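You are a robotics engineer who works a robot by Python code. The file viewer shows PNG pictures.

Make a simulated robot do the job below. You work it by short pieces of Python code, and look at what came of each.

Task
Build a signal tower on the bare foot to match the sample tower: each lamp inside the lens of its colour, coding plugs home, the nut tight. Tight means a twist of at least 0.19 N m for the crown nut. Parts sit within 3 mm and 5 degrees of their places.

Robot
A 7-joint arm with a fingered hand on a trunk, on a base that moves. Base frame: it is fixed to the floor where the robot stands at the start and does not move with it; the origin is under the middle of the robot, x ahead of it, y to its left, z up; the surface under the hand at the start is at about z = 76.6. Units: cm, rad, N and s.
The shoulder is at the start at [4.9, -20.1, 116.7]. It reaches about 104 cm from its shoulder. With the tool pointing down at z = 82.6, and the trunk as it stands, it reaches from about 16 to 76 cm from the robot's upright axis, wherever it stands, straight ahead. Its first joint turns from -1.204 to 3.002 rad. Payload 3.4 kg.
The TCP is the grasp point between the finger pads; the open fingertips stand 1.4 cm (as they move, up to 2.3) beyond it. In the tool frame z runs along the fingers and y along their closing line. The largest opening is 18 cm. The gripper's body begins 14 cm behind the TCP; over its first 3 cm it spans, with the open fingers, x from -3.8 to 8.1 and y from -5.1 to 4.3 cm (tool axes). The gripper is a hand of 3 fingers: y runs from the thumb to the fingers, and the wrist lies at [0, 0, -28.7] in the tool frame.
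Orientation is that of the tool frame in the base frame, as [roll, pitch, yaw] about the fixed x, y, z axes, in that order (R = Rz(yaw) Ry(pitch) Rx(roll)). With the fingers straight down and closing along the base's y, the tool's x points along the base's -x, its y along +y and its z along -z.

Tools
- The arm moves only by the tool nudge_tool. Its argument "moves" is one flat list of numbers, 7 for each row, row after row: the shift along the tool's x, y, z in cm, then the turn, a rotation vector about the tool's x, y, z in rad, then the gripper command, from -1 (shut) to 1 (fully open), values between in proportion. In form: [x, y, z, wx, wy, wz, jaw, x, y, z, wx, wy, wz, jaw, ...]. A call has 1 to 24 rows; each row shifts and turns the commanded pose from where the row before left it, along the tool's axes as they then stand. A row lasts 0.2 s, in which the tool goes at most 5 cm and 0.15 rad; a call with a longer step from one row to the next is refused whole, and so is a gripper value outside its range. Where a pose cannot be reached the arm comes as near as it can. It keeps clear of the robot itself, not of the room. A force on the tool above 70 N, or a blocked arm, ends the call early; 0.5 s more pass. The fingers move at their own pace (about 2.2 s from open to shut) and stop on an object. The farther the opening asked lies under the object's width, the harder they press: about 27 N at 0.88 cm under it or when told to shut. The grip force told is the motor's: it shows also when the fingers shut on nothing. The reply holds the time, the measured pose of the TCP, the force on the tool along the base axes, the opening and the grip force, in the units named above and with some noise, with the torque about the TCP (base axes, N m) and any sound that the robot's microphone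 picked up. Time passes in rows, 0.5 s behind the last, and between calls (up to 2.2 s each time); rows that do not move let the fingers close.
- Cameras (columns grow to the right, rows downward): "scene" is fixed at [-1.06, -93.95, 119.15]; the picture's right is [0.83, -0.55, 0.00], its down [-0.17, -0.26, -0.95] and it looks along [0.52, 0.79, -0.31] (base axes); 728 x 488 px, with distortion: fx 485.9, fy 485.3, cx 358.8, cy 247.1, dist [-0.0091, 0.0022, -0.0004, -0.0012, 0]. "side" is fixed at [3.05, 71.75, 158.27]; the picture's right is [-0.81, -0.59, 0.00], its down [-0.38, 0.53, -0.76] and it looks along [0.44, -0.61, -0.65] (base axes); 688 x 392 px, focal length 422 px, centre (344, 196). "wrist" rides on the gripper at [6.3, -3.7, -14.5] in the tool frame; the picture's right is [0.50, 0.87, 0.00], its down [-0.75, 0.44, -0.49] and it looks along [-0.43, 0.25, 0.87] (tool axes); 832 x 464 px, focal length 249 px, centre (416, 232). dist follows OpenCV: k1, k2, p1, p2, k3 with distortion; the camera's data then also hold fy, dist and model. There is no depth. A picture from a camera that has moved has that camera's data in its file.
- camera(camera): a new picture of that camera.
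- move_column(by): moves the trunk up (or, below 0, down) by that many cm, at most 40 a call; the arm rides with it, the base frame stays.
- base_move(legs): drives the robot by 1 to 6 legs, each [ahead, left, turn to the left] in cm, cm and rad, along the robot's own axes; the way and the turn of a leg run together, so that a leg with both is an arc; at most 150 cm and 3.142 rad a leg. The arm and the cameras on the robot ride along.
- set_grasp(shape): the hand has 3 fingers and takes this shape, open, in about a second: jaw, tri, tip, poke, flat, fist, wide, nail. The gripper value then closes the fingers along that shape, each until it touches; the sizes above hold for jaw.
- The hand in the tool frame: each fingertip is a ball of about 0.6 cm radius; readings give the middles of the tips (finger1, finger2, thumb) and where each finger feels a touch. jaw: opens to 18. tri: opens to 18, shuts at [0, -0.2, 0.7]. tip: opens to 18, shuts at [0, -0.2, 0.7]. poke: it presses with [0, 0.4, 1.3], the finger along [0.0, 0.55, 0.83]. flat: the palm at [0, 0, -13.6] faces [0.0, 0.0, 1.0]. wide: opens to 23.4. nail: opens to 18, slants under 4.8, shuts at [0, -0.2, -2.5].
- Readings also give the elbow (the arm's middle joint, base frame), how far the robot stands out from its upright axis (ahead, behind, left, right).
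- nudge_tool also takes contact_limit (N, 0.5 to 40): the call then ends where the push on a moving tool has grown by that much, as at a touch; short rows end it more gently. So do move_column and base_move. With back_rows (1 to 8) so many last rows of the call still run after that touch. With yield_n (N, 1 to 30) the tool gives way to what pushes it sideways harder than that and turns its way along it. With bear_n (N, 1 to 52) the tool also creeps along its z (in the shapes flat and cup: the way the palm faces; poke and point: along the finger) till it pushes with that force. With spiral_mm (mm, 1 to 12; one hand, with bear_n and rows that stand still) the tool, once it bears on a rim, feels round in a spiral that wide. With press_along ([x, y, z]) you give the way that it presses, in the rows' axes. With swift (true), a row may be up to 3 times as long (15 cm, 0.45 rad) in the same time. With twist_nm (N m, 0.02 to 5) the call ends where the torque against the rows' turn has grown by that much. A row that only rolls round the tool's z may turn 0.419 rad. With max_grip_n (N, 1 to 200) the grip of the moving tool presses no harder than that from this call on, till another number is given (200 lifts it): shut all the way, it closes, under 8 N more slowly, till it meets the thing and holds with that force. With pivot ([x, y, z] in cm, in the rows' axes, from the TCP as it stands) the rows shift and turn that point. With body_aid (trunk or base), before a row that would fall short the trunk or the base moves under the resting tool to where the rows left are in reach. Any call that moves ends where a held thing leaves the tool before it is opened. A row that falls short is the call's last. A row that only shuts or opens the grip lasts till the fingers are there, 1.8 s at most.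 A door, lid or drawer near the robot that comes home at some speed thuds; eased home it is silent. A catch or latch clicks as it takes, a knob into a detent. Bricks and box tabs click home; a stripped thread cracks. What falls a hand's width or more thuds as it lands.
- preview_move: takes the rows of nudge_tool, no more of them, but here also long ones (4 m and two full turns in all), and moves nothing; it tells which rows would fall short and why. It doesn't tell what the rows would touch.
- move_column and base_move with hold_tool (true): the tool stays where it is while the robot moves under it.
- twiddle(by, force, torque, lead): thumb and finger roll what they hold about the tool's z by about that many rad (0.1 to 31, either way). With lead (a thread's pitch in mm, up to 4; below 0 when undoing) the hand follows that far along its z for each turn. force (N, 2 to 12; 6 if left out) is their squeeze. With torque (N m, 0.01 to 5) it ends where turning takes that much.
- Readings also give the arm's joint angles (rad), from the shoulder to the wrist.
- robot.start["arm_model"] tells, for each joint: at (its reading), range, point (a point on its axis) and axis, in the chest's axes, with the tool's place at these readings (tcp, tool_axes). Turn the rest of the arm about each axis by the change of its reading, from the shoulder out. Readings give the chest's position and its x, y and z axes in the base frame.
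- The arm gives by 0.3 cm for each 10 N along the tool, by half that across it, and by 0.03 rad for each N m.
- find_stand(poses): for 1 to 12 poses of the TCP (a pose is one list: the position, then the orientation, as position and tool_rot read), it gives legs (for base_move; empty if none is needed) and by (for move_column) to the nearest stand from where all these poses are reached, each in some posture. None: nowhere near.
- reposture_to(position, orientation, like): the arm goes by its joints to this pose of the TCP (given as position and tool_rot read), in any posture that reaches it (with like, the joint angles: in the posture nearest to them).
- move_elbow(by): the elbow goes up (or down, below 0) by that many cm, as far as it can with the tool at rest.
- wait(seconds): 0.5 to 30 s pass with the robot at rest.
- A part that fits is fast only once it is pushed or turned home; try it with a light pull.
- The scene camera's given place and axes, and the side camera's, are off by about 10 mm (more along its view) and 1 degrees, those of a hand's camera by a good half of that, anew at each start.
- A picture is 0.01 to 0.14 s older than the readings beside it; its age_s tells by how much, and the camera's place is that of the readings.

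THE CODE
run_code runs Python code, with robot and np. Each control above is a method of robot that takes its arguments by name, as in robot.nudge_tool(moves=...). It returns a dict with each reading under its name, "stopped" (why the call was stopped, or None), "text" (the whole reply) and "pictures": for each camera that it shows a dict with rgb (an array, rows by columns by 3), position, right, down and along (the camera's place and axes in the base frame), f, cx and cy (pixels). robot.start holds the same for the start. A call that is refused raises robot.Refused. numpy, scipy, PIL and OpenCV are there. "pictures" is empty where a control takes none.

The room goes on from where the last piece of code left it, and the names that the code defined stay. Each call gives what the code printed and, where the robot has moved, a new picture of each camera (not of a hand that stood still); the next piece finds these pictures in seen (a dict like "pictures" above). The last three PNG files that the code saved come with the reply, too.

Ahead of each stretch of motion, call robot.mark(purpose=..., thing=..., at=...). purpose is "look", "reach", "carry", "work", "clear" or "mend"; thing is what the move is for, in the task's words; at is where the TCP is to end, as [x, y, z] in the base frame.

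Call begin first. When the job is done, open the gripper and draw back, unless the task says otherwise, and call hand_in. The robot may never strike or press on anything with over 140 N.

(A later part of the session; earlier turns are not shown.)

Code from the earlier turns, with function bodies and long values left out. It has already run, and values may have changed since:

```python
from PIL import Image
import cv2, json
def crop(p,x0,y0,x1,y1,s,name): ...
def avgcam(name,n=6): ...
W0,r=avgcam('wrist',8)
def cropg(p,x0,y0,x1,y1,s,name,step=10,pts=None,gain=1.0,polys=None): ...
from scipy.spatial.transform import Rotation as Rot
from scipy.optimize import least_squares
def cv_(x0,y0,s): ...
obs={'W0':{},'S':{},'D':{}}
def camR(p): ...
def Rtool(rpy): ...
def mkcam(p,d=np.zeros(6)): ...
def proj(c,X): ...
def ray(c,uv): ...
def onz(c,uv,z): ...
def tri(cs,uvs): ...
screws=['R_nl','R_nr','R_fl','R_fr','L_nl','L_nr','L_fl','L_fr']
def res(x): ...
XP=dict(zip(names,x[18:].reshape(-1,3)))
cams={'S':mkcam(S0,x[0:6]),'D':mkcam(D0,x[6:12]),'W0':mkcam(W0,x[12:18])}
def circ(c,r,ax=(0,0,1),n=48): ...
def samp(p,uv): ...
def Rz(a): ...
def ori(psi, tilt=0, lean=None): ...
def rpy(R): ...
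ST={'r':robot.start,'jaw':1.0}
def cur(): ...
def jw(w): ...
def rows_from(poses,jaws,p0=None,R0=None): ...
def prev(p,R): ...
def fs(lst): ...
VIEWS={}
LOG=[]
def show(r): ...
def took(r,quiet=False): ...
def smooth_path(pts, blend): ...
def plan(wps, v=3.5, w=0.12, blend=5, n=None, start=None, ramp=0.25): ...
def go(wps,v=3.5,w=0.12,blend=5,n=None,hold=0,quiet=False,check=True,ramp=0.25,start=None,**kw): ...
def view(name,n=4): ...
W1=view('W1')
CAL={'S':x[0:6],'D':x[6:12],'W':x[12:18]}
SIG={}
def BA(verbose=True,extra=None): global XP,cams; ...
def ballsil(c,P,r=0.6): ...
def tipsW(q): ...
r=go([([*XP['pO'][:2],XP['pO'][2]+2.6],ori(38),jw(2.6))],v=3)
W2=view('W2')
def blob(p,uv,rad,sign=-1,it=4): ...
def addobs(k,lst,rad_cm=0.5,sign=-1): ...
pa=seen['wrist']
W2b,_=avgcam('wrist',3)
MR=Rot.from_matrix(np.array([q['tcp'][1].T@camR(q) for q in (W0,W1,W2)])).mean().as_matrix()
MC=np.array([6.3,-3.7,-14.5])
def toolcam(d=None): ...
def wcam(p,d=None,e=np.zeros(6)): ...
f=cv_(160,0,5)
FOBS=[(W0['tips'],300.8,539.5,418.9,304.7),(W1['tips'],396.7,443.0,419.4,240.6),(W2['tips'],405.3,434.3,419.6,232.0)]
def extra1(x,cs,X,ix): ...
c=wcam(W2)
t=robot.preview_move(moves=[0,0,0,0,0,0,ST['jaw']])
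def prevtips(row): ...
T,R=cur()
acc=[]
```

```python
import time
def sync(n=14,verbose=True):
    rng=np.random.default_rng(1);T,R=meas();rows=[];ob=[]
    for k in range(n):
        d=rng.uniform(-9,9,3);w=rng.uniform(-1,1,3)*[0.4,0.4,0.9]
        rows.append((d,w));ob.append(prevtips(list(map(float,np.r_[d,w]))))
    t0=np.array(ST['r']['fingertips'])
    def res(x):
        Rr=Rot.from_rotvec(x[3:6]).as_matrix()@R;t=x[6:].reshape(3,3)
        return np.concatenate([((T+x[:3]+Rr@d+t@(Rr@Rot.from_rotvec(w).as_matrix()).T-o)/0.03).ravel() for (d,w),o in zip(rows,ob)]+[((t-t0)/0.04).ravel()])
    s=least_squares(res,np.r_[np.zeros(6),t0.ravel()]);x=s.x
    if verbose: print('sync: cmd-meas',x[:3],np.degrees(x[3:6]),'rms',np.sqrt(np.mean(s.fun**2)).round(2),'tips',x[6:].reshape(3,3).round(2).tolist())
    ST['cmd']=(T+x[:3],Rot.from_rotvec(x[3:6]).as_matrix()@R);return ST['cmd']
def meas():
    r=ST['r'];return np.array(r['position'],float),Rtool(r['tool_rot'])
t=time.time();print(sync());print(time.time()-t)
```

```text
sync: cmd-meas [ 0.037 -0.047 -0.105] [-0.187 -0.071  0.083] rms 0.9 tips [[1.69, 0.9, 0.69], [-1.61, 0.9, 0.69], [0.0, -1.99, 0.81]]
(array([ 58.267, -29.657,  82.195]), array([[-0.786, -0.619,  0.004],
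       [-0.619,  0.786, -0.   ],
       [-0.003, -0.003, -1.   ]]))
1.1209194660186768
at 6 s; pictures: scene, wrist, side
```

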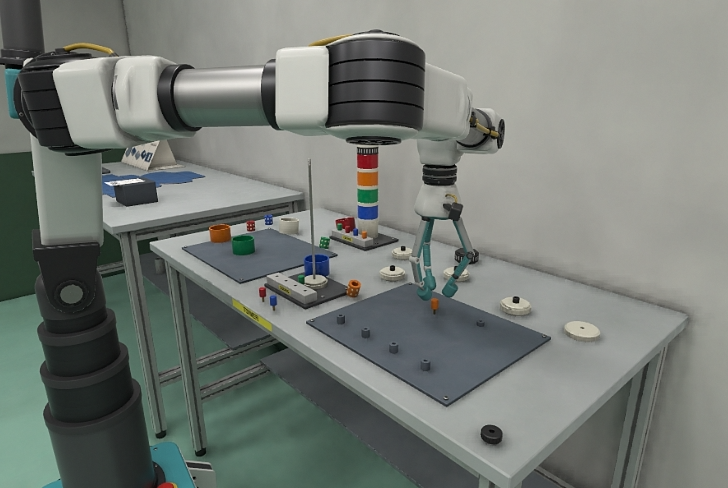

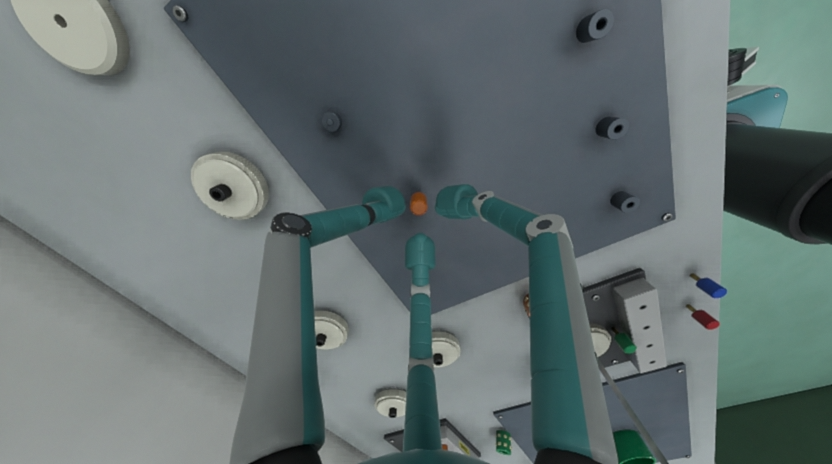

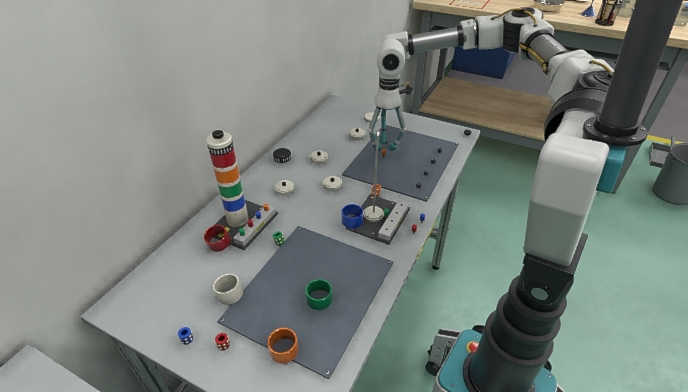

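```python
def cur(): return ST['cmd']
def go(wps,v=3.5,w=0.12,blend=5,n=None,hold=0,quiet=False,check=True,ramp=0.25,tail=None,**kw):
    poses,jaws,(p0,R0)=plan(wps,v,w,blend,n,ramp=ramp)
    poses+= [poses[-1]]*hold; jaws+=[jaws[-1]]*hold
    if tail: 
        for j in tail: poses.append(poses[-1]);jaws.append(j)
    return run(poses,jaws,quiet,check,**kw)
def run(poses,jaws,quiet=False,check=True,**kw):
    p0,R0=cur();rows=rows_from(poses,jaws,p0,R0)
    N=len(poses); k=int(np.ceil(N/24)); per=int(np.ceil(N/k))
    for i in range(k):
        part=rows[7*per*i:7*per*(i+1)]
        if check:
            t=robot.preview_move(moves=part)['text']
            if not t.startswith('every row is in reach'): print('PREVIEW',t); raise RuntimeError('not in reach')
        r=robot.nudge_tool(moves=part,**kw); ST['jaw']=part[-1]
        took(r,quiet or (i<k-1 and not r['stopped']))
        if r['stopped']: break
    sync(verbose=False);p,R=meas();pc,Rc=cur();pg,Rg=poses[-1]
    if not quiet: print('rows',N,'meas-goal',p-pg,np.degrees(Rot.from_matrix(R@Rg.T).as_rotvec()).round(2),'cmd-goal',pc-pg,np.degrees(Rot.from_matrix(Rc@Rg.T).as_rotvec()).round(2))
    return r
def grip(j,n=1,**kw): return run([cur()]*n,[j]*n,check=False,**kw)
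def show(r):
    skip=('trunk travel','robot x','stands out','chest','shape','joints allow','elbow')
    print(' | '.join(l for l in r['text'].split('\n') if not l.startswith(skip)), '| STOP:',r['stopped'])
def view(name,n=4):
    q,_=avgcam('wrist',n); q['tcp']=meas(); q['cmd']=cur(); q['tips']=np.array(ST['r']['fingertips']); VIEWS[name]=q; return q
W2['cmd']=cur()
pc,Rc=cur()
r=go([([pc[0]+0.09,pc[1]+0.02,79.75],ori(38),jw(2.2))],v=1.2)
W3=view('W3');c=wcam(W3)
cropg(W3,380,180,460,260,10,'a.png',polys=[ballsil(c,P,0.66) for P in tipsW(W3)]+[proj(toolcam(),circ([0,0,0.1],0.66))],gain=1.2)
```

```text
clock: 7.3 | position: [58.34, -29.57, 79.89] | tool_rot: [3.14, 0.004, -2.476] | contact_force: [0.4, 0.4, 0.1] | torque: [0.02, 0.0, 0.01] | grip_width: 2.15 | grip_force: 0.0 | fingertips: [[1.5, 0.79, 0.69], [-1.47, 0.88, 0.71], [0.03, -1.77, 0.74]] | joint angles: [1.723, 0.944, -1.866, 1.484, -1.518, 1.323, 1.433] | STOP: None
rows 3 meas-goal [-0.017  0.067  0.14 ] [ 0.21 -0.12  0.14] cmd-goal [ 0.011  0.014 -0.004] [ 0.    0.03 -0.  ]
at 7 s; pictures: scene, wrist, side, a.png
```

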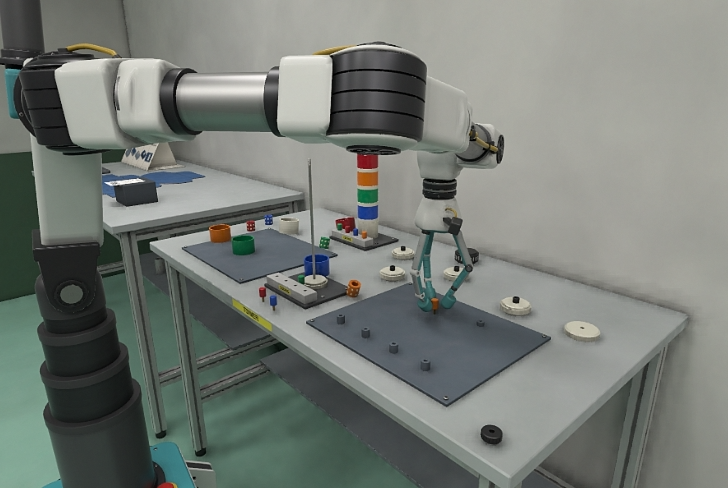

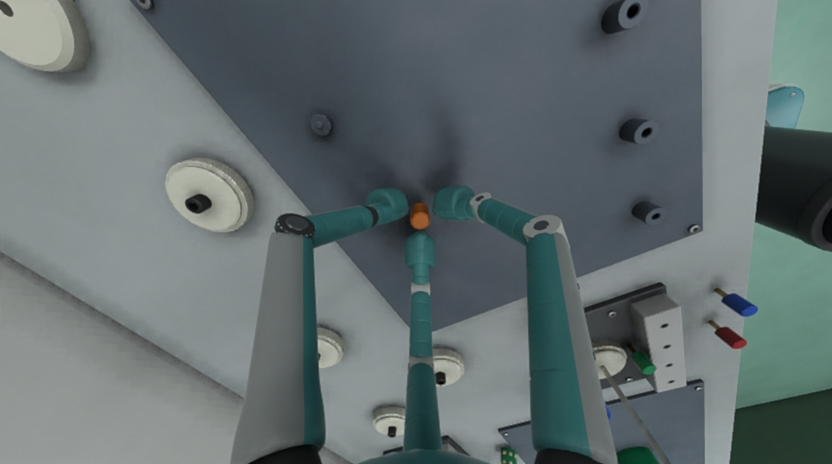

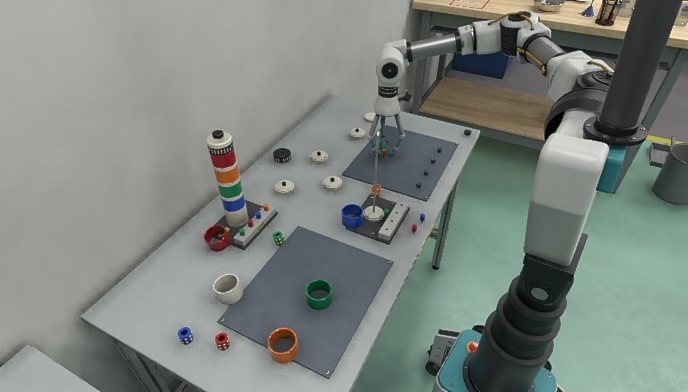

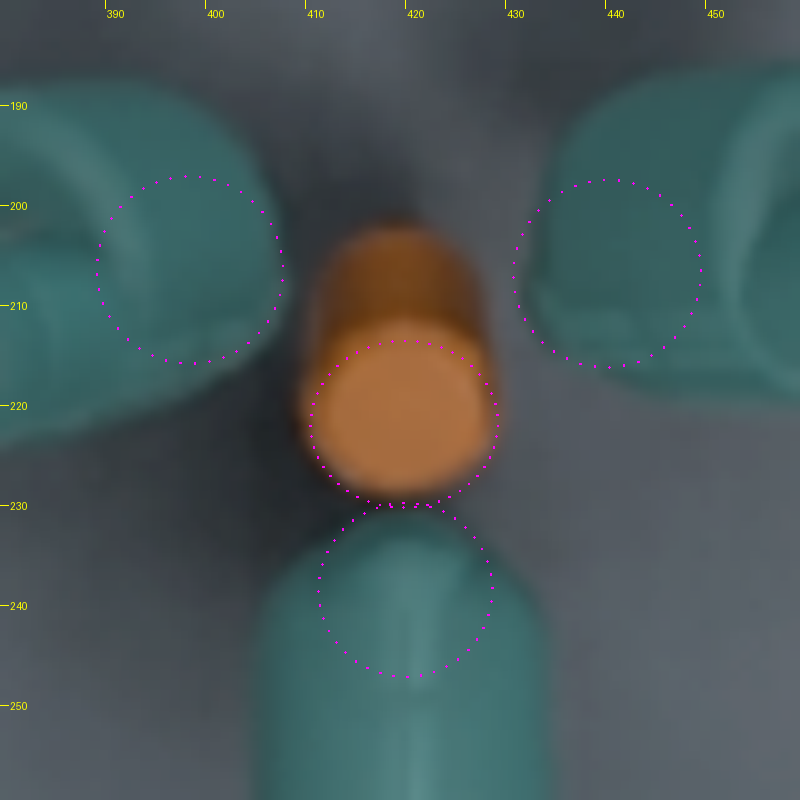

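```python
r=grip(-1,max_grip_n=7)
W4=view('W4');c=wcam(W4)
S4,_=avgcam('scene',4)
a=cropg(W4,380,180,460,260,8,None,polys=[ballsil(c,P,0.66) for P in tipsW(W4)]+[proj(toolcam(),circ([0,0,0.1],0.66))],gain=1.2)
b=cropg(S4,410,280,460,330,12.8,None,gain=1.2)
def side_by(ims,name):
    h=max(i.size[1] for i in ims);o=Image.new('RGB',(sum(i.size[0] for i in ims),h));x=0
    for i in ims:o.paste(i,(x,0));x+=i.size[0]
    o.save(name)
side_by([a,b],'a.png')
```

```text
clock: 8.6 | position: [58.35, -29.61, 79.84] | tool_rot: [3.14, 0.004, -2.476] | contact_force: [0.6, -0.2, -0.5] | mean force: [0.11, 0.26, -0.08] | torque: [0.01, -0.02, -0.02] | grip_width: 0.93 | grip_force: 7.1 | fingertips: [[0.95, 0.62, 0.66], [-0.94, 0.57, 0.72], [0.07, -1.08, 0.69]] | touch: [[0.72, 0.46, 0.64], [-0.6, 0.44, 0.68], [0.05, -0.61, 0.63]] | joint angles: [1.721, 0.944, -1.866, 1.484, -1.52, 1.321, 1.433] | STOP: None
rows 1 meas-goal [-0.019  0.013  0.094] [ 0.21 -0.15  0.14] cmd-goal [-0.018 -0.019 -0.006] [-0.   -0.04  0.01]
at 9 s; pictures: scene, wrist, side, a.png
```

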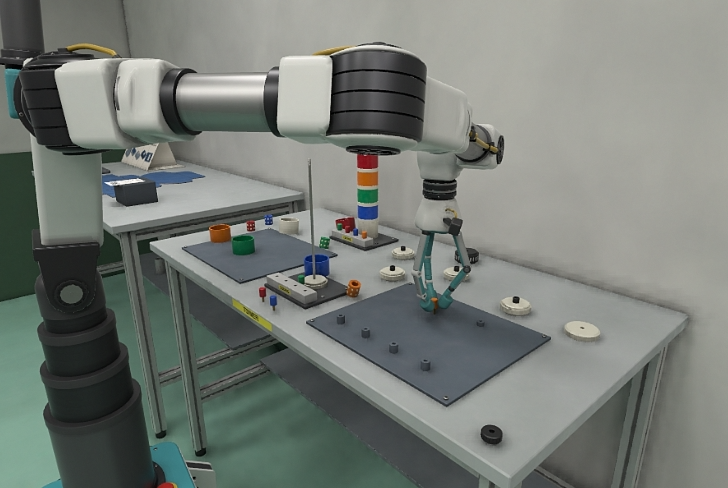

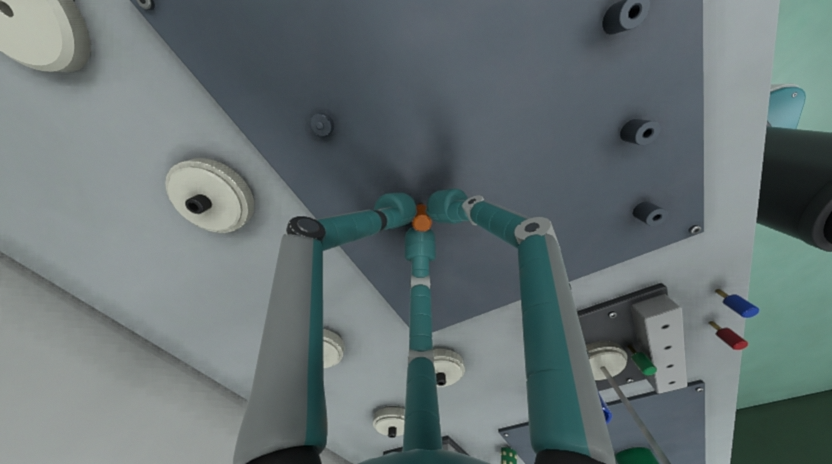

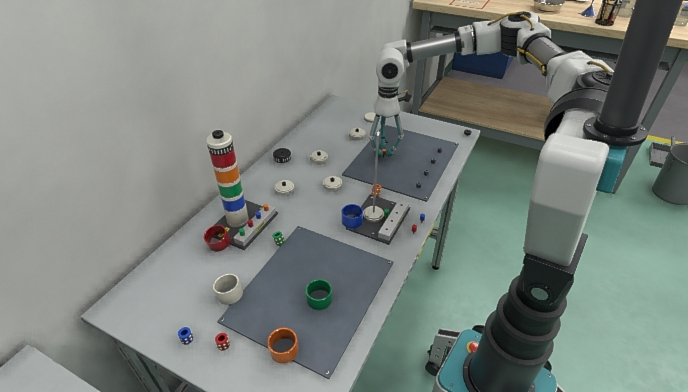

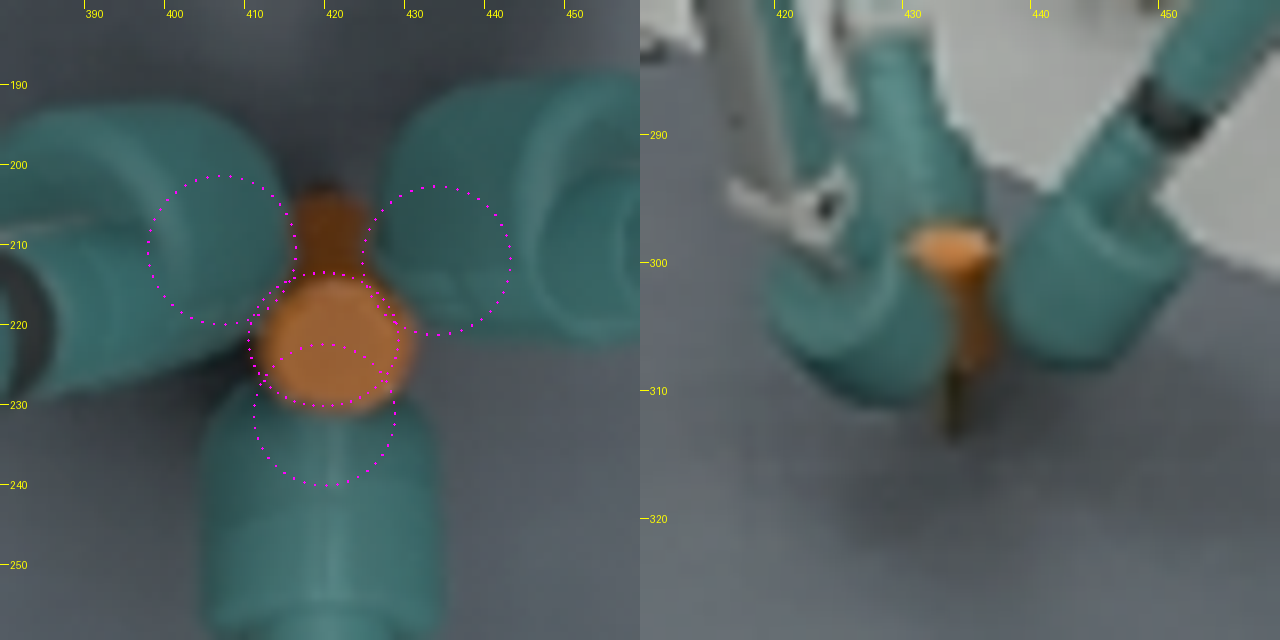

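```python
AM=robot.start['arm_model']
def fk(q,chest=None):
    r=ST['r'] if chest is None else chest
    cp=np.array(r['chest position']);cR=np.array(r['chest axes']).T
    Rr=np.eye(3);t=np.zeros(3);pts=[];axs=[]
    for i in range(7):
        p=np.array(AM['point'][i]);a=np.array(AM['axis'][i]);a=a/np.linalg.norm(a)
        pts.append(Rr@p+t);axs.append(Rr@a)
        Q=Rot.from_rotvec(a*(q[i]-AM['at'][i])).as_matrix()
        t=Rr@(p-Q@p)+t;Rr=Rr@Q
    tcp=Rr@np.array(AM['tcp'])+t;Rt=Rr@np.array(AM['tool_axes']).T
    return cp+np.array(pts)@cR.T,np.array(axs)@cR.T,cp+cR@tcp,cR@Rt
P_,A_,t_,R_=fk(ST['r']['joint angles']);print(P_,A_,t_,meas()[0],ST['r']['elbow'],R_.round(2))
D4,_=avgcam('side',3)
def arm_polys(c):
    out=[]
    for s in (-10,-5,0,5,10): out.append(proj(c,circ(P_[5]+s*A_[5],4,A_[5],24)))
    out.append(proj(c,np.linspace(P_[3],P_[5],30)));return out
cropg(S4,300,30,520,240,5,'a.png',polys=arm_polys(cams['S']),gain=1.2,step=20)
cropg(D4,360,0,580,160,5,'b.png',polys=arm_polys(cams['D']),gain=1.2,step=20)
```

```text
[[  4.75  -12.7   116.974]
 [  4.744 -20.19  116.97 ]
 [ 11.507 -29.543 117.334]
 [ 29.823 -49.551 117.411]
 [ 40.995 -46.745 114.818]
 [ 57.879 -29.196 108.922]
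 [ 57.912 -29.206 103.423]] [[ 0.    -1.    -0.001]
 [ 0.056  0.001 -0.998]
 [ 0.586 -0.81   0.032]
 [ 0.182  0.17   0.969]
 [ 0.838  0.489 -0.243]
 [-0.505  0.863 -0.004]
 [ 0.006 -0.001 -1.   ]] [ 58.042 -29.237  80.194] [ 58.35 -29.61  79.84] [29.93, -49.54, 117.41] [[-0.79 -0.62  0.01]
 [-0.62  0.79 -0.  ]
 [-0.   -0.   -1.  ]]
at 9 s; pictures: a.png, b.png
```

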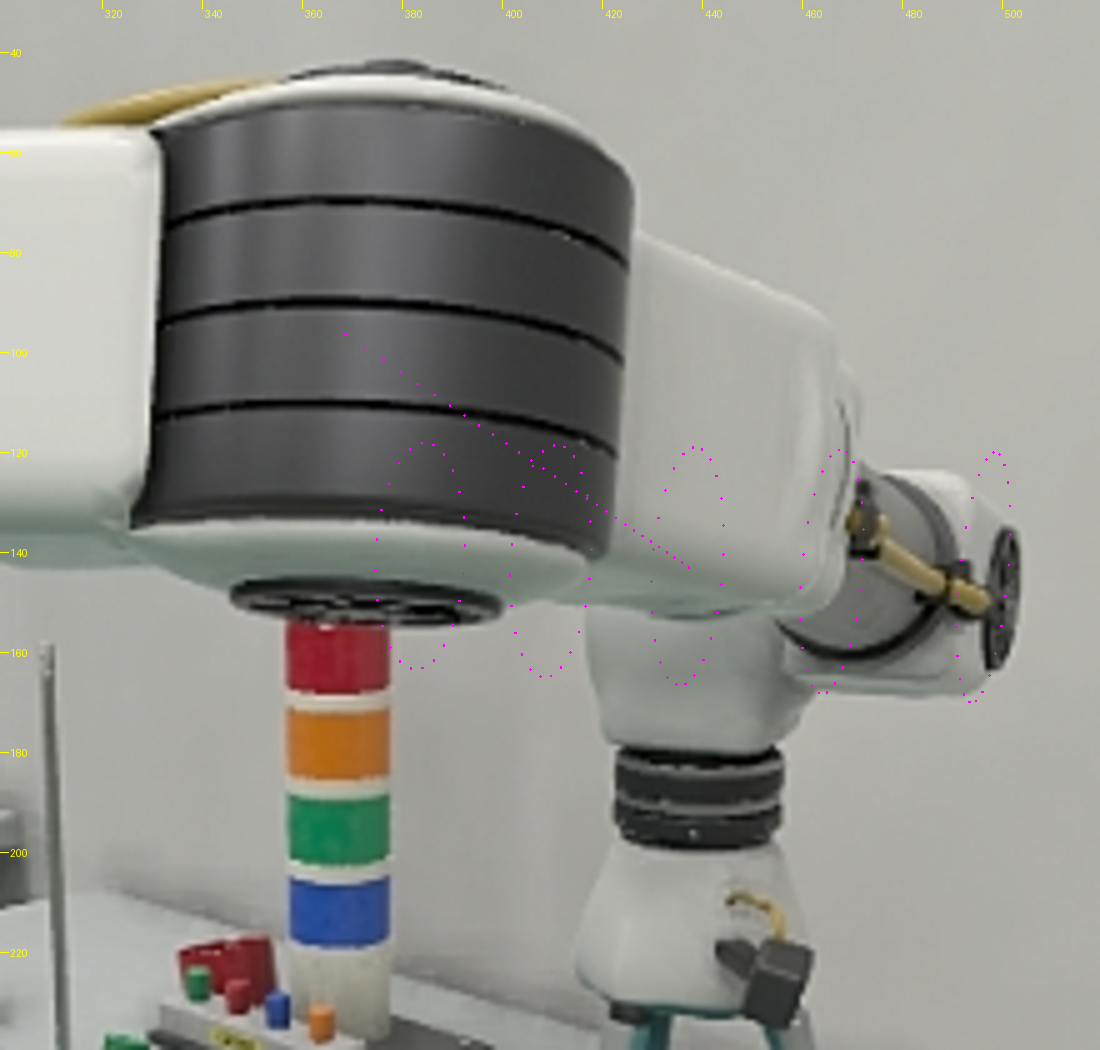

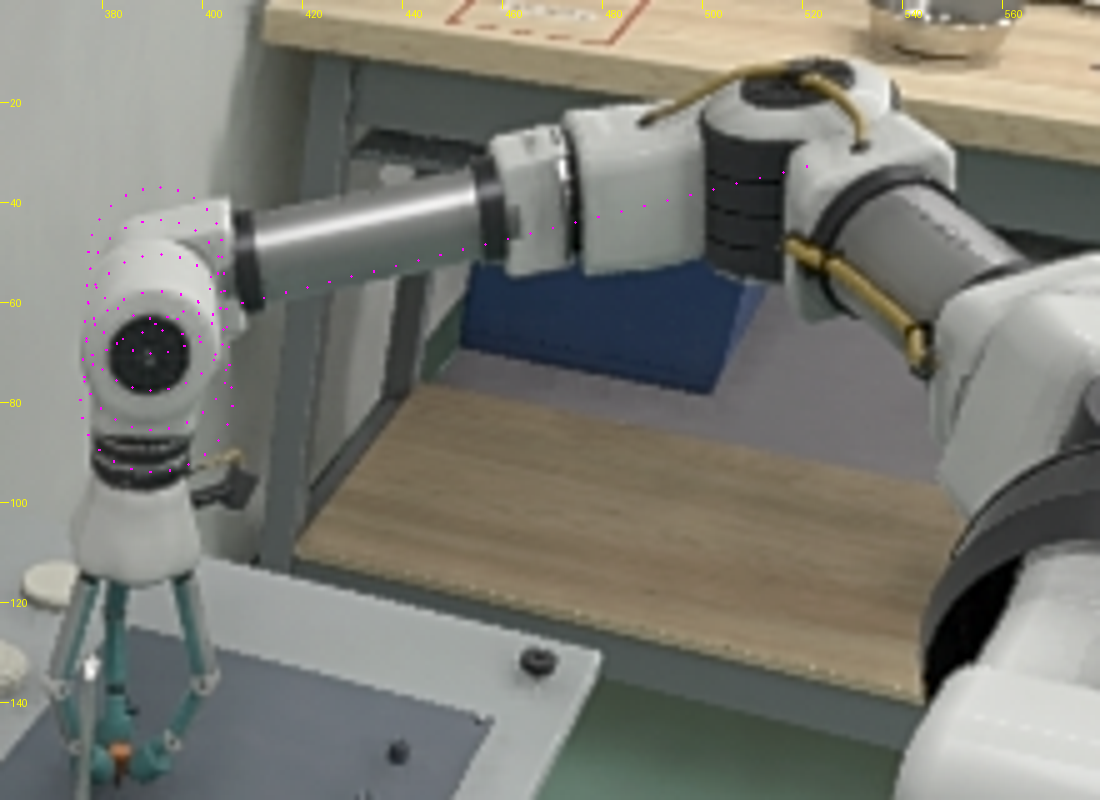

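```python
addobs('W3',['b1','b2','b3','hA','hB','hC','hD'])
obs['W3']['pO']=(419.35,220.45)
print([np.round(np.array(blob(W4,obs['W3'][n],6))-blob(W3,obs['W3'][n],6),2) for n in ['b1','b2','b3','hA']])
W3['tcp']=((W3['tcp'][0]+W4['tcp'][0])/2,W3['tcp'][1])
def tool_onz(c,uv,z): return onz(c,uv,z)
def extra2(x,cs,X,ix):
    r=list(extra1(x,cs,X,ix));c=toolcam(x[12:18])
    # plug axis through the centre of the three tips
    cw=cs['W3'];top0=c['C']+c['R']@(cw['R'].T@(X[ix['pO']]-cw['C']))
    foot=top0+W3['tcp'][1].T@np.array([0,0,-3.0]);top1=onz(c,(421.2,222.7),top0[2])
    m=top1+(foot-top1)*(0.68-top1[2])/(foot[2]-top1[2])
    r+=list((m[:2]-[0.03,0.03])/0.025);extra2.out=(top0,top1,foot,m)
    return np.array(r)
BA(verbose=['pO','hA','hB','hC','hD','rodtop','pG','pB','pR','R_nl'],extra=extra2)
print(toolcam()['C'],extra2.out)
```

```text
b1 [654.3 217.3] [ 1.14 -1.33]; b2 [644.9 133.9] [ 1.2  -1.88]; b3 [631.4  13.7] [ 1.32 -3.14]; hA [663.  325.7] [ 1.05 -0.34]; hB [665.5 346.5] [ 1.   -0.23]; hC [667.8 364.9] [ 0.99 -0.06]; hD [669.8 381.3] [ 1.   -0.03]; 
[array([1.24, 0.93]), array([1.31, 0.63]), array([1.35, 0.53]), array([0.9 , 0.97])]
rms 0.5715138609884813
[[ 0.495  0.     1.638 -0.004 -0.01   0.008]
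 [-0.158  0.159 -0.382  0.003  0.01   0.014]
 [-0.145 -0.133 -1.345  0.003 -0.007  0.   ]]
sdW [0.045 0.047 0.082 0.001 0.002 0.003]
W0 [ 0.012 -0.024  0.01 ] [-0.083 -0.277 -0.611]
W1 [-0.128 -0.122 -0.01 ] [0.106 0.559 0.051]
W2 [0.01  0.034 0.018] [-0.021 -0.07   0.883]
W3 [ 0.009  0.047 -0.015] [-0.236 -0.157 -0.15 ]
R_nl [ 37.48  -18.863  76.714] [0.08  0.102 0.09 ] [('D', [-0.9, 0.5])]
hA [40.773 -9.893 78.791] [0.071 0.075 0.081] []
hB [40.292 -6.327 78.79 ] [0.079 0.078 0.081] []
hC [39.812 -2.769 78.791] [0.088 0.082 0.081] []
hD [39.325  0.792 78.79 ] [0.097 0.086 0.081] []
pB [33.928 -9.523 78.97 ] [0.082 0.103 0.09 ] []
pG [42.592 -4.614 79.746] [0.088 0.095 0.09 ] []
pO [ 58.34  -29.678  79.717] [0.035 0.05  0.083] []
pR [33.764 -4.417 78.931] [0.093 0.104 0.09 ] []
rodtop [ 46.178  -3.674 104.433] [0.088 0.088 0.142] [('D', [-0.1, -1.1])]
[  6.901  -4.214 -15.605] (array([ 0.095, -0.098,  0.132]), array([0.01 , 0.085, 0.132]), array([ 0.107, -0.103,  3.132]), array([0.027, 0.051, 0.68 ]))
at 9 s; pictures: none, as the robot has not moved
```

```python
for k,q in VIEWS.items(): print(k,q['position']-(q['tcp'][0]+q['tcp'][1]@MC),np.degrees(Rot.from_matrix(camR(q)@(q['tcp'][1]@MR).T).as_rotvec()),q['age_s'])
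for l in LOG: print(l['clock'],l['position'],l['tool_rot'],l['joint angles'],l['chest position'],l['chest axes'][0],fk(l['joint angles'],l)[2]-l['position'])
W3['tcp']=(np.array(LOG[-2]['position']),Rtool(LOG[-2]['tool_rot']))
addobs('W4',['b1','b2','b3','hA','hB','hC','hD'])
def extra2(x,cs,X,ix):
    r=list(extra1(x,cs,X,ix));c=toolcam(x[12:18])
    cw=cs['W4'];tt=lambda P:c['C']+c['R']@(cw['R'].T@(P-cw['C']))
    top0=tt(X[ix['pO']]);foot=tt(X[ix['pO']]-[0,0,3.0]);top1=onz(c,(421.2,222.7),top0[2])
    m=top1+(foot-top1)*(0.68-top1[2])/(foot[2]-top1[2])
    r+=list((m[:2]-[0.03,0.03])/0.025);extra2.out=(top0,top1,foot,m)
    return np.array(r)
BA(verbose=['pO','hA','hB','hC','hD','rodtop','pG','pB','pR','R_nl'],extra=extra2)
print(toolcam()['C'],extra2.out)
```

```text
W0 [-0.001 -0.073  0.023] [-0.025  0.059 -0.062] 0.023
W1 [-0.153 -0.212 -0.01 ] [ 0.024 -0.074 -0.017] 0.043
W2 [ 0.191  0.013 -0.152] [0.032 0.042 0.079] 0.016
W3 [ 0.137 -0.035 -0.084] [0.053 0.02  0.043] 0.033
W4 [ 0.112 -0.015 -0.169] [ 0.033 -0.011  0.007] 0.033
0.9 [49.79, -16.18, 119.64] [3.14, -0.002, -3.141] [2.183, 0.702, -1.485, 1.478, -1.189, 2.011, 2.452] [3.27, -0.49, 116.82] [0.9951, 0.0004, -0.0992] [-0.359  0.334  0.271]
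4.8 [58.58, -28.99, 92.23] [3.141, -0.002, -2.484] [1.894, 0.948, -1.801, 1.496, -1.44, 1.541, 1.445] [3.16, -0.48, 117.29] [0.9954, 0.0005, -0.0958] [-0.408  0.265  0.469]
6.4 [58.23, -29.61, 82.3] [3.141, 0.004, -2.476] [1.763, 0.955, -1.861, 1.501, -1.503, 1.363, 1.436] [3.16, -0.57, 117.11] [0.9952, 0.0005, -0.0975] [-0.351  0.313  0.391]
7.3 [58.34, -29.57, 79.89] [3.14, 0.004, -2.476] [1.723, 0.944, -1.866, 1.484, -1.518, 1.323, 1.433] [3.17, -0.57, 117.11] [0.9952, 0.0005, -0.0977] [-0.296  0.357  0.409]
8.6 [58.35, -29.61, 79.84] [3.14, 0.004, -2.476] [1.721, 0.944, -1.866, 1.484, -1.52, 1.321, 1.433] [3.16, -0.57, 117.11] [0.9952, 0.0005, -0.0975] [-0.308  0.373  0.354]
b1 [655.3 216.9] [1.32 0.  ]; b2 [646.  133.2] [ 1.37 -0.52]; b3 [632.7  12.1] [ 1.46 -1.15]; hA [663.9 325.8] [1.03 0.51]; hB [666.4 346.7] [0.99 0.53]; hC [668.6 365.1] [0.98 0.61]; hD [670.7 381.6] [0.89 0.62]; 
rms 0.5718667098267497
[[ 0.496 -0.018  1.736 -0.004 -0.01   0.008]
 [-0.192  0.138 -0.265  0.003  0.01   0.014]
 [-0.145 -0.119 -1.297  0.003 -0.007  0.   ]]
sdW [0.044 0.047 0.078 0.001 0.002 0.003]
W0 [ 0.011 -0.028  0.006] [-0.108 -0.253 -0.617]
W1 [-0.135 -0.129  0.004] [0.228 0.69  0.043]
W2 [0.    0.025 0.041] [0.103 0.072 0.894]
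W3 [ 0.006  0.018 -0.009] [-0.176 -0.154 -0.094]
W4 [ 0.013  0.017 -0.041] [-0.269 -0.207 -0.052]
R_nl [ 37.499 -18.856  76.721] [0.079 0.101 0.088] [('D', [-0.9, 0.5])]
hA [40.793 -9.895 78.799] [0.07  0.073 0.079] []
hB [40.313 -6.332 78.798] [0.078 0.077 0.079] []
hC [39.833 -2.777 78.799] [0.087 0.08  0.079] []
hD [39.349  0.78  78.798] [0.096 0.084 0.08 ] []
pB [33.954 -9.525 78.979] [0.082 0.103 0.088] []
pG [42.611 -4.621 79.751] [0.087 0.093 0.089] []
pO [ 58.343 -29.663  79.714] [0.032 0.039 0.085] []
pR [33.791 -4.423 78.939] [0.092 0.104 0.089] []
rodtop [ 46.197  -3.68  104.418] [0.087 0.086 0.14 ] [('D', [-0.1, -1.1])]
[  6.87   -4.196 -15.571] (array([ 0.06 , -0.042,  0.084]), array([0.019, 0.076, 0.084]), array([ 0.072, -0.046,  3.084]), array([0.029, 0.052, 0.68 ]))
at 9 s; pictures: none, as the robot has not moved
```

```python
def align(Rn,a_t,want=(0,0,-1)):
    a=Rn@np.array(a_t,float);a/=np.linalg.norm(a);want=np.array(want,float);want/=np.linalg.norm(want)
    ax=np.cross(a,want);s=np.linalg.norm(ax)
    return (Rot.from_rotvec(ax/s*np.arctan2(s,a@want)).as_matrix() if s>1e-9 else np.eye(3))@Rn
def locate(k,names,verbose=True):
    # true tool pose of a view from known points (small prior toward the reading)
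    q=VIEWS[k];P=np.array([XP[n] for n in names]);uv=np.array([obs[k][n] for n in names]);sg=np.array([SIG.get(n,0.35) for n in names])[:,None]
    s=least_squares(lambda e:np.r_[((proj(wcam(q,None,e),P)-uv)/sg).ravel(),e/[.1,.1,.06,.0015,.0015,.0015]],np.zeros(6),loss='soft_l1');e=s.x
    T,R=q['tcp'];q['true']=(T+e[:3],Rot.from_rotvec(e[3:]).as_matrix()@R);q['e']=e
    if verbose: print('locate',k,'true-meas',e[:3],np.degrees(e[3:]).round(2),'true-cmd',q['true'][0]-q['cmd'][0],np.degrees(Rot.from_matrix(q['true'][1]@q['cmd'][1].T).as_rotvec()).round(2),'rms',np.sqrt(np.mean(s.fun**2)).round(2))
    return q['true']
foot_t=np.array([0.07,-0.045,3.08]);ax_t=foot_t-np.array([0.02,0.075,0.08])
Rp=align(ori(38),ax_t)
tgt=XP['hA']+[0,0,0.9]-Rp@foot_t
robot.mark(purpose='carry',thing='orange coding plug',at=[float(v) for v in XP['hA']+[0,0,1.9]])
pc,Rc=cur()
r=go([([pc[0],pc[1],85],Rc,None),([tgt[0],tgt[1]-1.0,85.5],Rp,None),(tgt,Rp,None)],v=3.2,blend=3,max_grip_n=12,hold=1)
W5=view('W5');c=wcam(W5)
cropg(W5,340,130,540,300,6,'a.png',pts=[proj(c,XP[n]) for n in XP]+[proj(toolcam(),foot_t)],gain=1.2)
```

```text
clock: 12.0 | position: [40.78, -9.89, 82.85] | tool_rot: [3.095, 0.013, -2.478] | contact_force: [0.0, 0.4, 0.2] | torque: [-0.02, 0.03, 0.0] | grip_width: 1.04 | grip_force: 12.4 | fingertips: [[0.95, 0.62, 0.66], [-0.94, 0.57, 0.72], [0.04, -0.82, 0.54]] | touch: [[0.58, 0.41, 0.67], [-0.62, 0.39, 0.69], [0.05, -0.61, 0.63]] | joint angles: [1.806, 0.778, -1.868, 2.077, -1.557, 1.314, 2.185] | STOP: None
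rows 15 meas-goal [-0.076  0.055  0.071] [0.17 0.4  0.05] cmd-goal [ 0.02  -0.02   0.008] [-0.02  0.1   0.08]
at 12 s; pictures: scene, wrist, side, a.png
```

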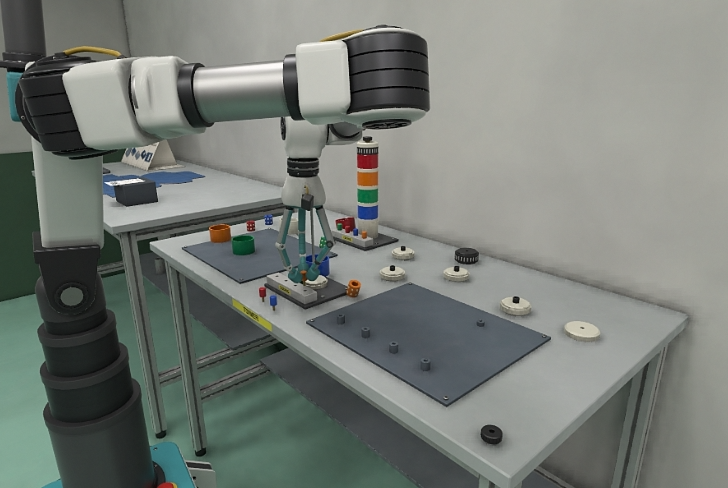

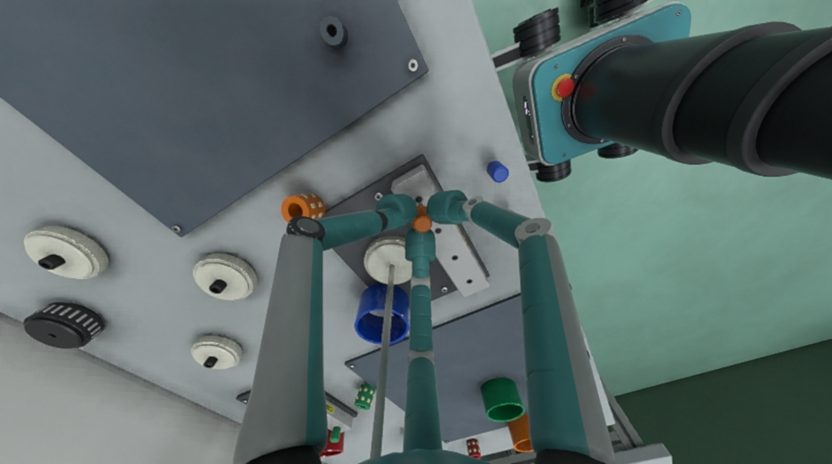

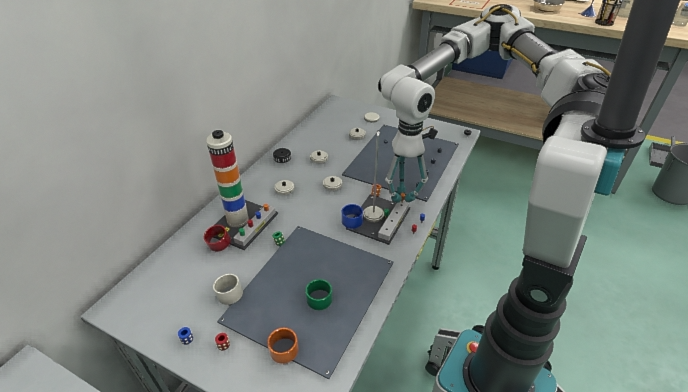

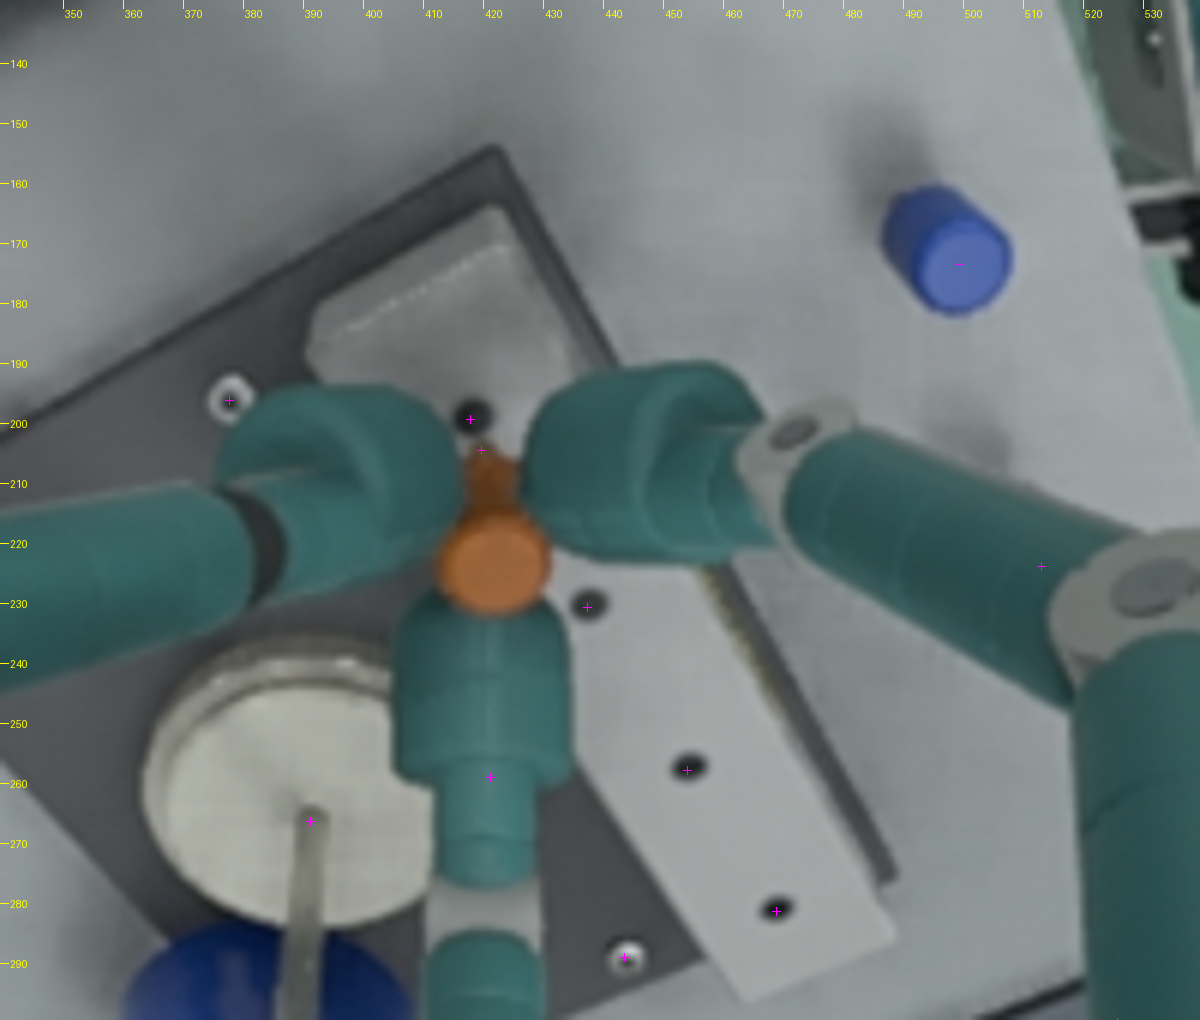

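```python
addobs('W5',['hA','hB','hC','hD','b1'],rad_cm=0.55)
f=cv_(340,130,6)
for k,v in dict(s1=(230,399),s2=(627,957),pB=(963,266),rodbase=(312,821)).items(): obs['W5'][k]=f(*v)
obs['W5']['hA']=f(472,416)
Tt,Rt=locate('W5',['hA','hB','hC','hD','b1','s1','s2'])
hole_t=onz(toolcam(),obs['W5']['hA'],(Rt.T@(XP['hA']-Tt))[2])
d=Rt@(hole_t-foot_t);print('pin to hole',d)
S5,_=avgcam('scene',4);D5,_=avgcam('side',4)
side_by([cropg(S5,285,260,325,305,14,None,pts=proj(cams['S'],[Tt+Rt@foot_t,XP['hA']]),gain=1.2),cropg(W5,400,190,440,235,14,None,pts=[proj(toolcam(),foot_t)],gain=1.3)],'a.png')
```

```text
hA [417.9 199.4] [-0.86  0.95]; hB [437.4 230.8] [-2.51  0.86]; hC [454.2 257.9] [ 0.27 -0.51]; hD [468.8 281.5] [ 0.19 -0.46]; b1 [329.4  29. ] [1.91 1.02]; 
locate W5 true-meas [ 0.03  -0.046  0.128] [-0.06 -0.01  0.07] true-cmd [-0.066  0.028  0.191] [0.12 0.29 0.03] rms 3.55
pin to hole [ 0.072 -0.052 -1.101]
at 12 s; pictures: a.png
```

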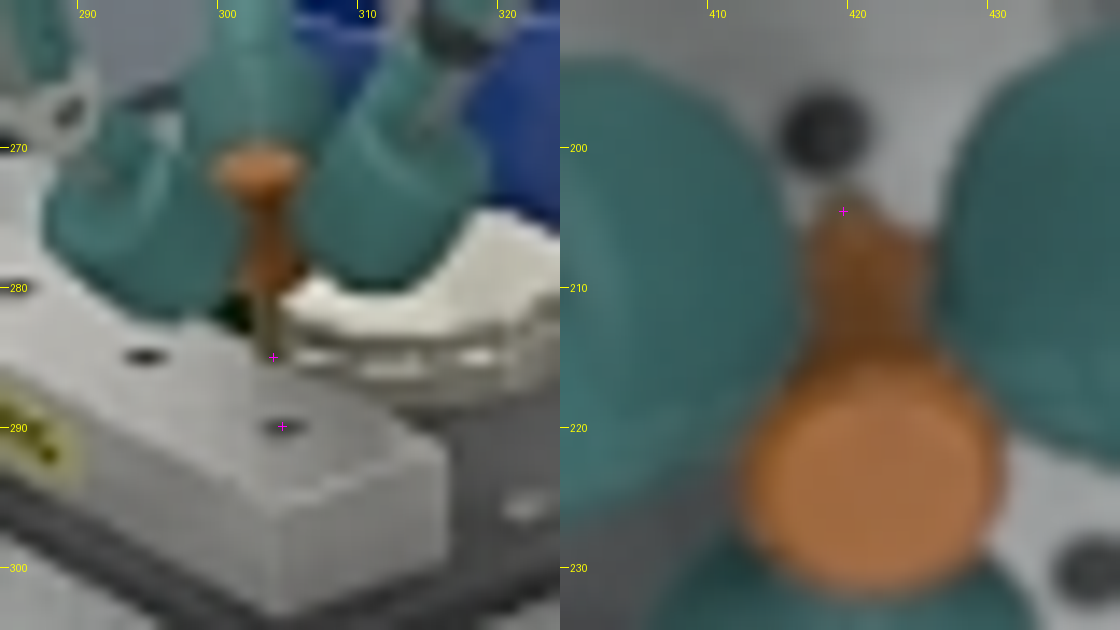

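```python
obs['W5']['hB']=f(589,604);obs['W5']['hA']=(418.5,198.9)
Tt,Rt=locate('W5',['hA','hB','hC','hD','b1','s1','s2'])
hole_t=onz(toolcam(),obs['W5']['hA'],(Rt.T@(XP['hA']-Tt))[2])
d=Rt@(hole_t-foot_t);print('pin to hole',d)
pc,Rc=cur();xy=pc[:2]+d[:2]
robot.mark(purpose='work',thing='orange coding plug',at=[float(xy[0]),float(xy[1]),float(pc[2]+d[2]-1.2)])
zs=pc[2]+d[2]-np.array([-0.6,-0.25,0.0,0.25,0.5,0.75,1.0,1.2,1.35])
r=run([(np.r_[xy,z],Rc) for z in zs]+[(np.r_[xy,zs[-1]],Rc)]*2,[-1]*11,contact_limit=8)
print('start z',pc[2],'cmd z',cur()[0][2])
W6=view('W6');S6,_=avgcam('scene',4)
side_by([cropg(S6,285,260,325,305,14,None,pts=proj(cams['S'],[XP['hA'],XP['hA']+[0,0,1.8]]),gain=1.2),cropg(W6,400,190,440,235,14,None,pts=[proj(toolcam(),foot_t)],gain=1.3)],'a.png')
```

```text
locate W5 true-meas [ 0.041 -0.043  0.142] [-0.08 -0.    0.05] true-cmd [-0.055  0.031  0.204] [0.11 0.29 0.02] rms 0.75
pin to hole [ 0.05  -0.031 -1.114]
clock: 14.4 | position: [40.79, -9.96, 81.1] | tool_rot: [3.096, 0.013, -2.478] | contact_force: [-0.7, 1.1, 2.0] | torque: [0.02, 0.01, 0.01] | grip_width: 1.1 | grip_force: 12.1 | fingertips: [[0.98, 0.54, 0.56], [-0.94, 0.57, 0.72], [0.04, -0.82, 0.54]] | touch: [[0.67, 0.46, 0.58], [-0.59, 0.35, 0.66], [-0.03, -0.58, 0.74]] | joint angles: [1.772, 0.777, -1.88, 2.063, -1.593, 1.293, 2.182] | stopped in row 10: the force on the tool changed by as much as was asked; the commanded pose now lies on the row's line, as far along as the tool got | STOP: stopped in row 10: the force on the tool changed by as much as was asked; the commanded pose now lies on the row's line, as far along as the tool got
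rows 11 meas-goal [-0.135  0.035  0.777] [ 0.14  0.26 -0.04] cmd-goal [ 0.019 -0.024  0.592] [ 0.07  0.15 -0.03]
start z 82.78719107543839 cmd z 80.9153550750335
at 14 s; pictures: scene, wrist, side, a.png
```

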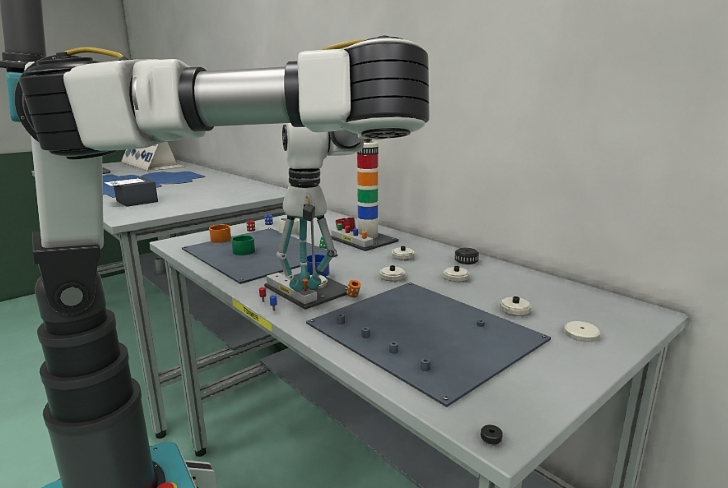

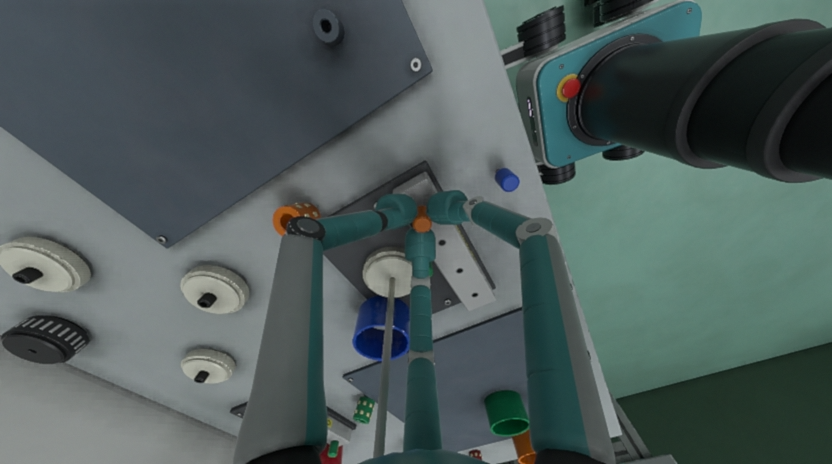

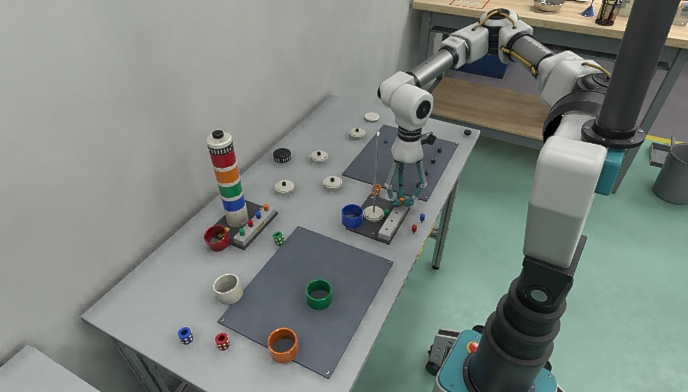

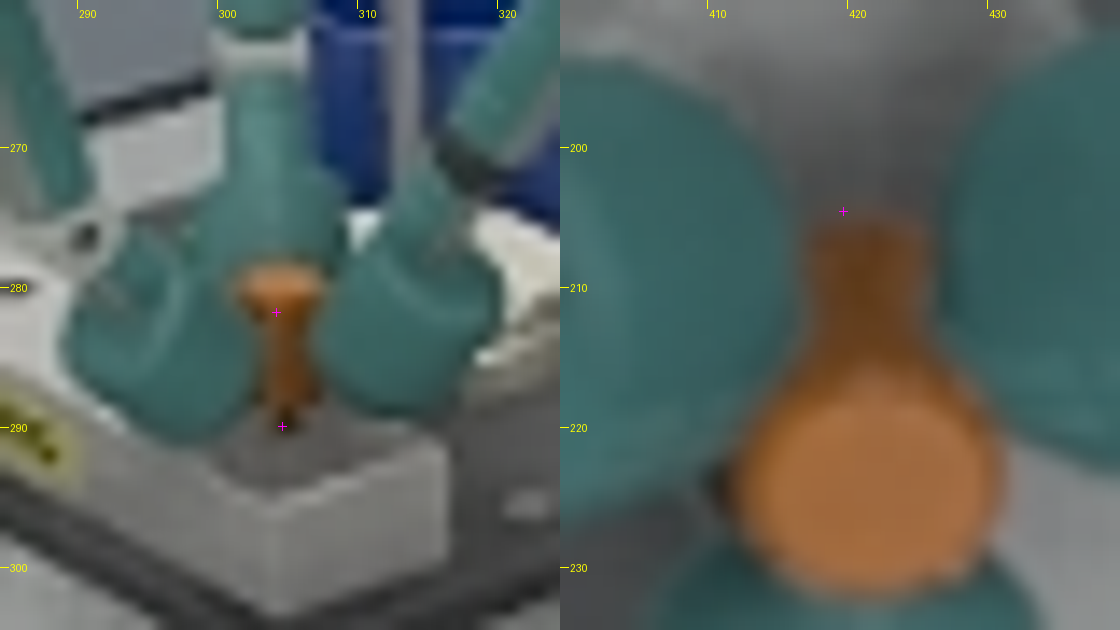

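```python
pc,Rc=cur()
zs=pc[2]-np.array([0.15,0.3,0.45,0.6,0.75,0.9,1.05])
r=run([(np.r_[pc[:2]+[-0.02,0.03],z],Rc) for z in zs]+[(np.r_[pc[:2]+[-0.02,0.03],zs[-1]],Rc)]*2,[-1]*9,contact_limit=18,max_grip_n=25)
print('cmd z',cur()[0][2])
W7=view('W7');S7,_=avgcam('scene',4)
side_by([cropg(S7,285,260,325,305,14,None,pts=proj(cams['S'],[XP['hA'],XP['hA']+[0,0,1.8]]),gain=1.2),cropg(W7,400,190,440,235,14,None,pts=[proj(toolcam(),foot_t)],gain=1.3)],'a.png')
```

```text
clock: 16.3 | position: [40.94, -9.99, 80.37] | tool_rot: [3.096, 0.014, -2.478] | contact_force: [-2.3, -3.4, 12.8] | mean force: [-1.91, -2.63, 11.98] | torque: [-0.04, 0.05, -0.01] | grip_width: 1.16 | grip_force: 25.2 | fingertips: [[0.98, 0.54, 0.56], [-0.81, 0.59, 0.55], [0.05, -0.81, 0.63]] | touch: [[0.65, 0.6, 0.57], [-0.68, 0.54, 0.56], [0.04, -0.64, 0.51]] | joint angles: [1.758, 0.771, -1.881, 2.056, -1.606, 1.286, 2.18] | heard: snap | STOP: None
rows 9 meas-goal [ 0.016 -0.001  0.505] [ 0.11  0.06 -0.01] cmd-goal [ 0.023 -0.013 -0.022] [ 0.05  0.03 -0.01]
cmd z 79.84374931628555
at 16 s; pictures: scene, wrist, side, a.png
```

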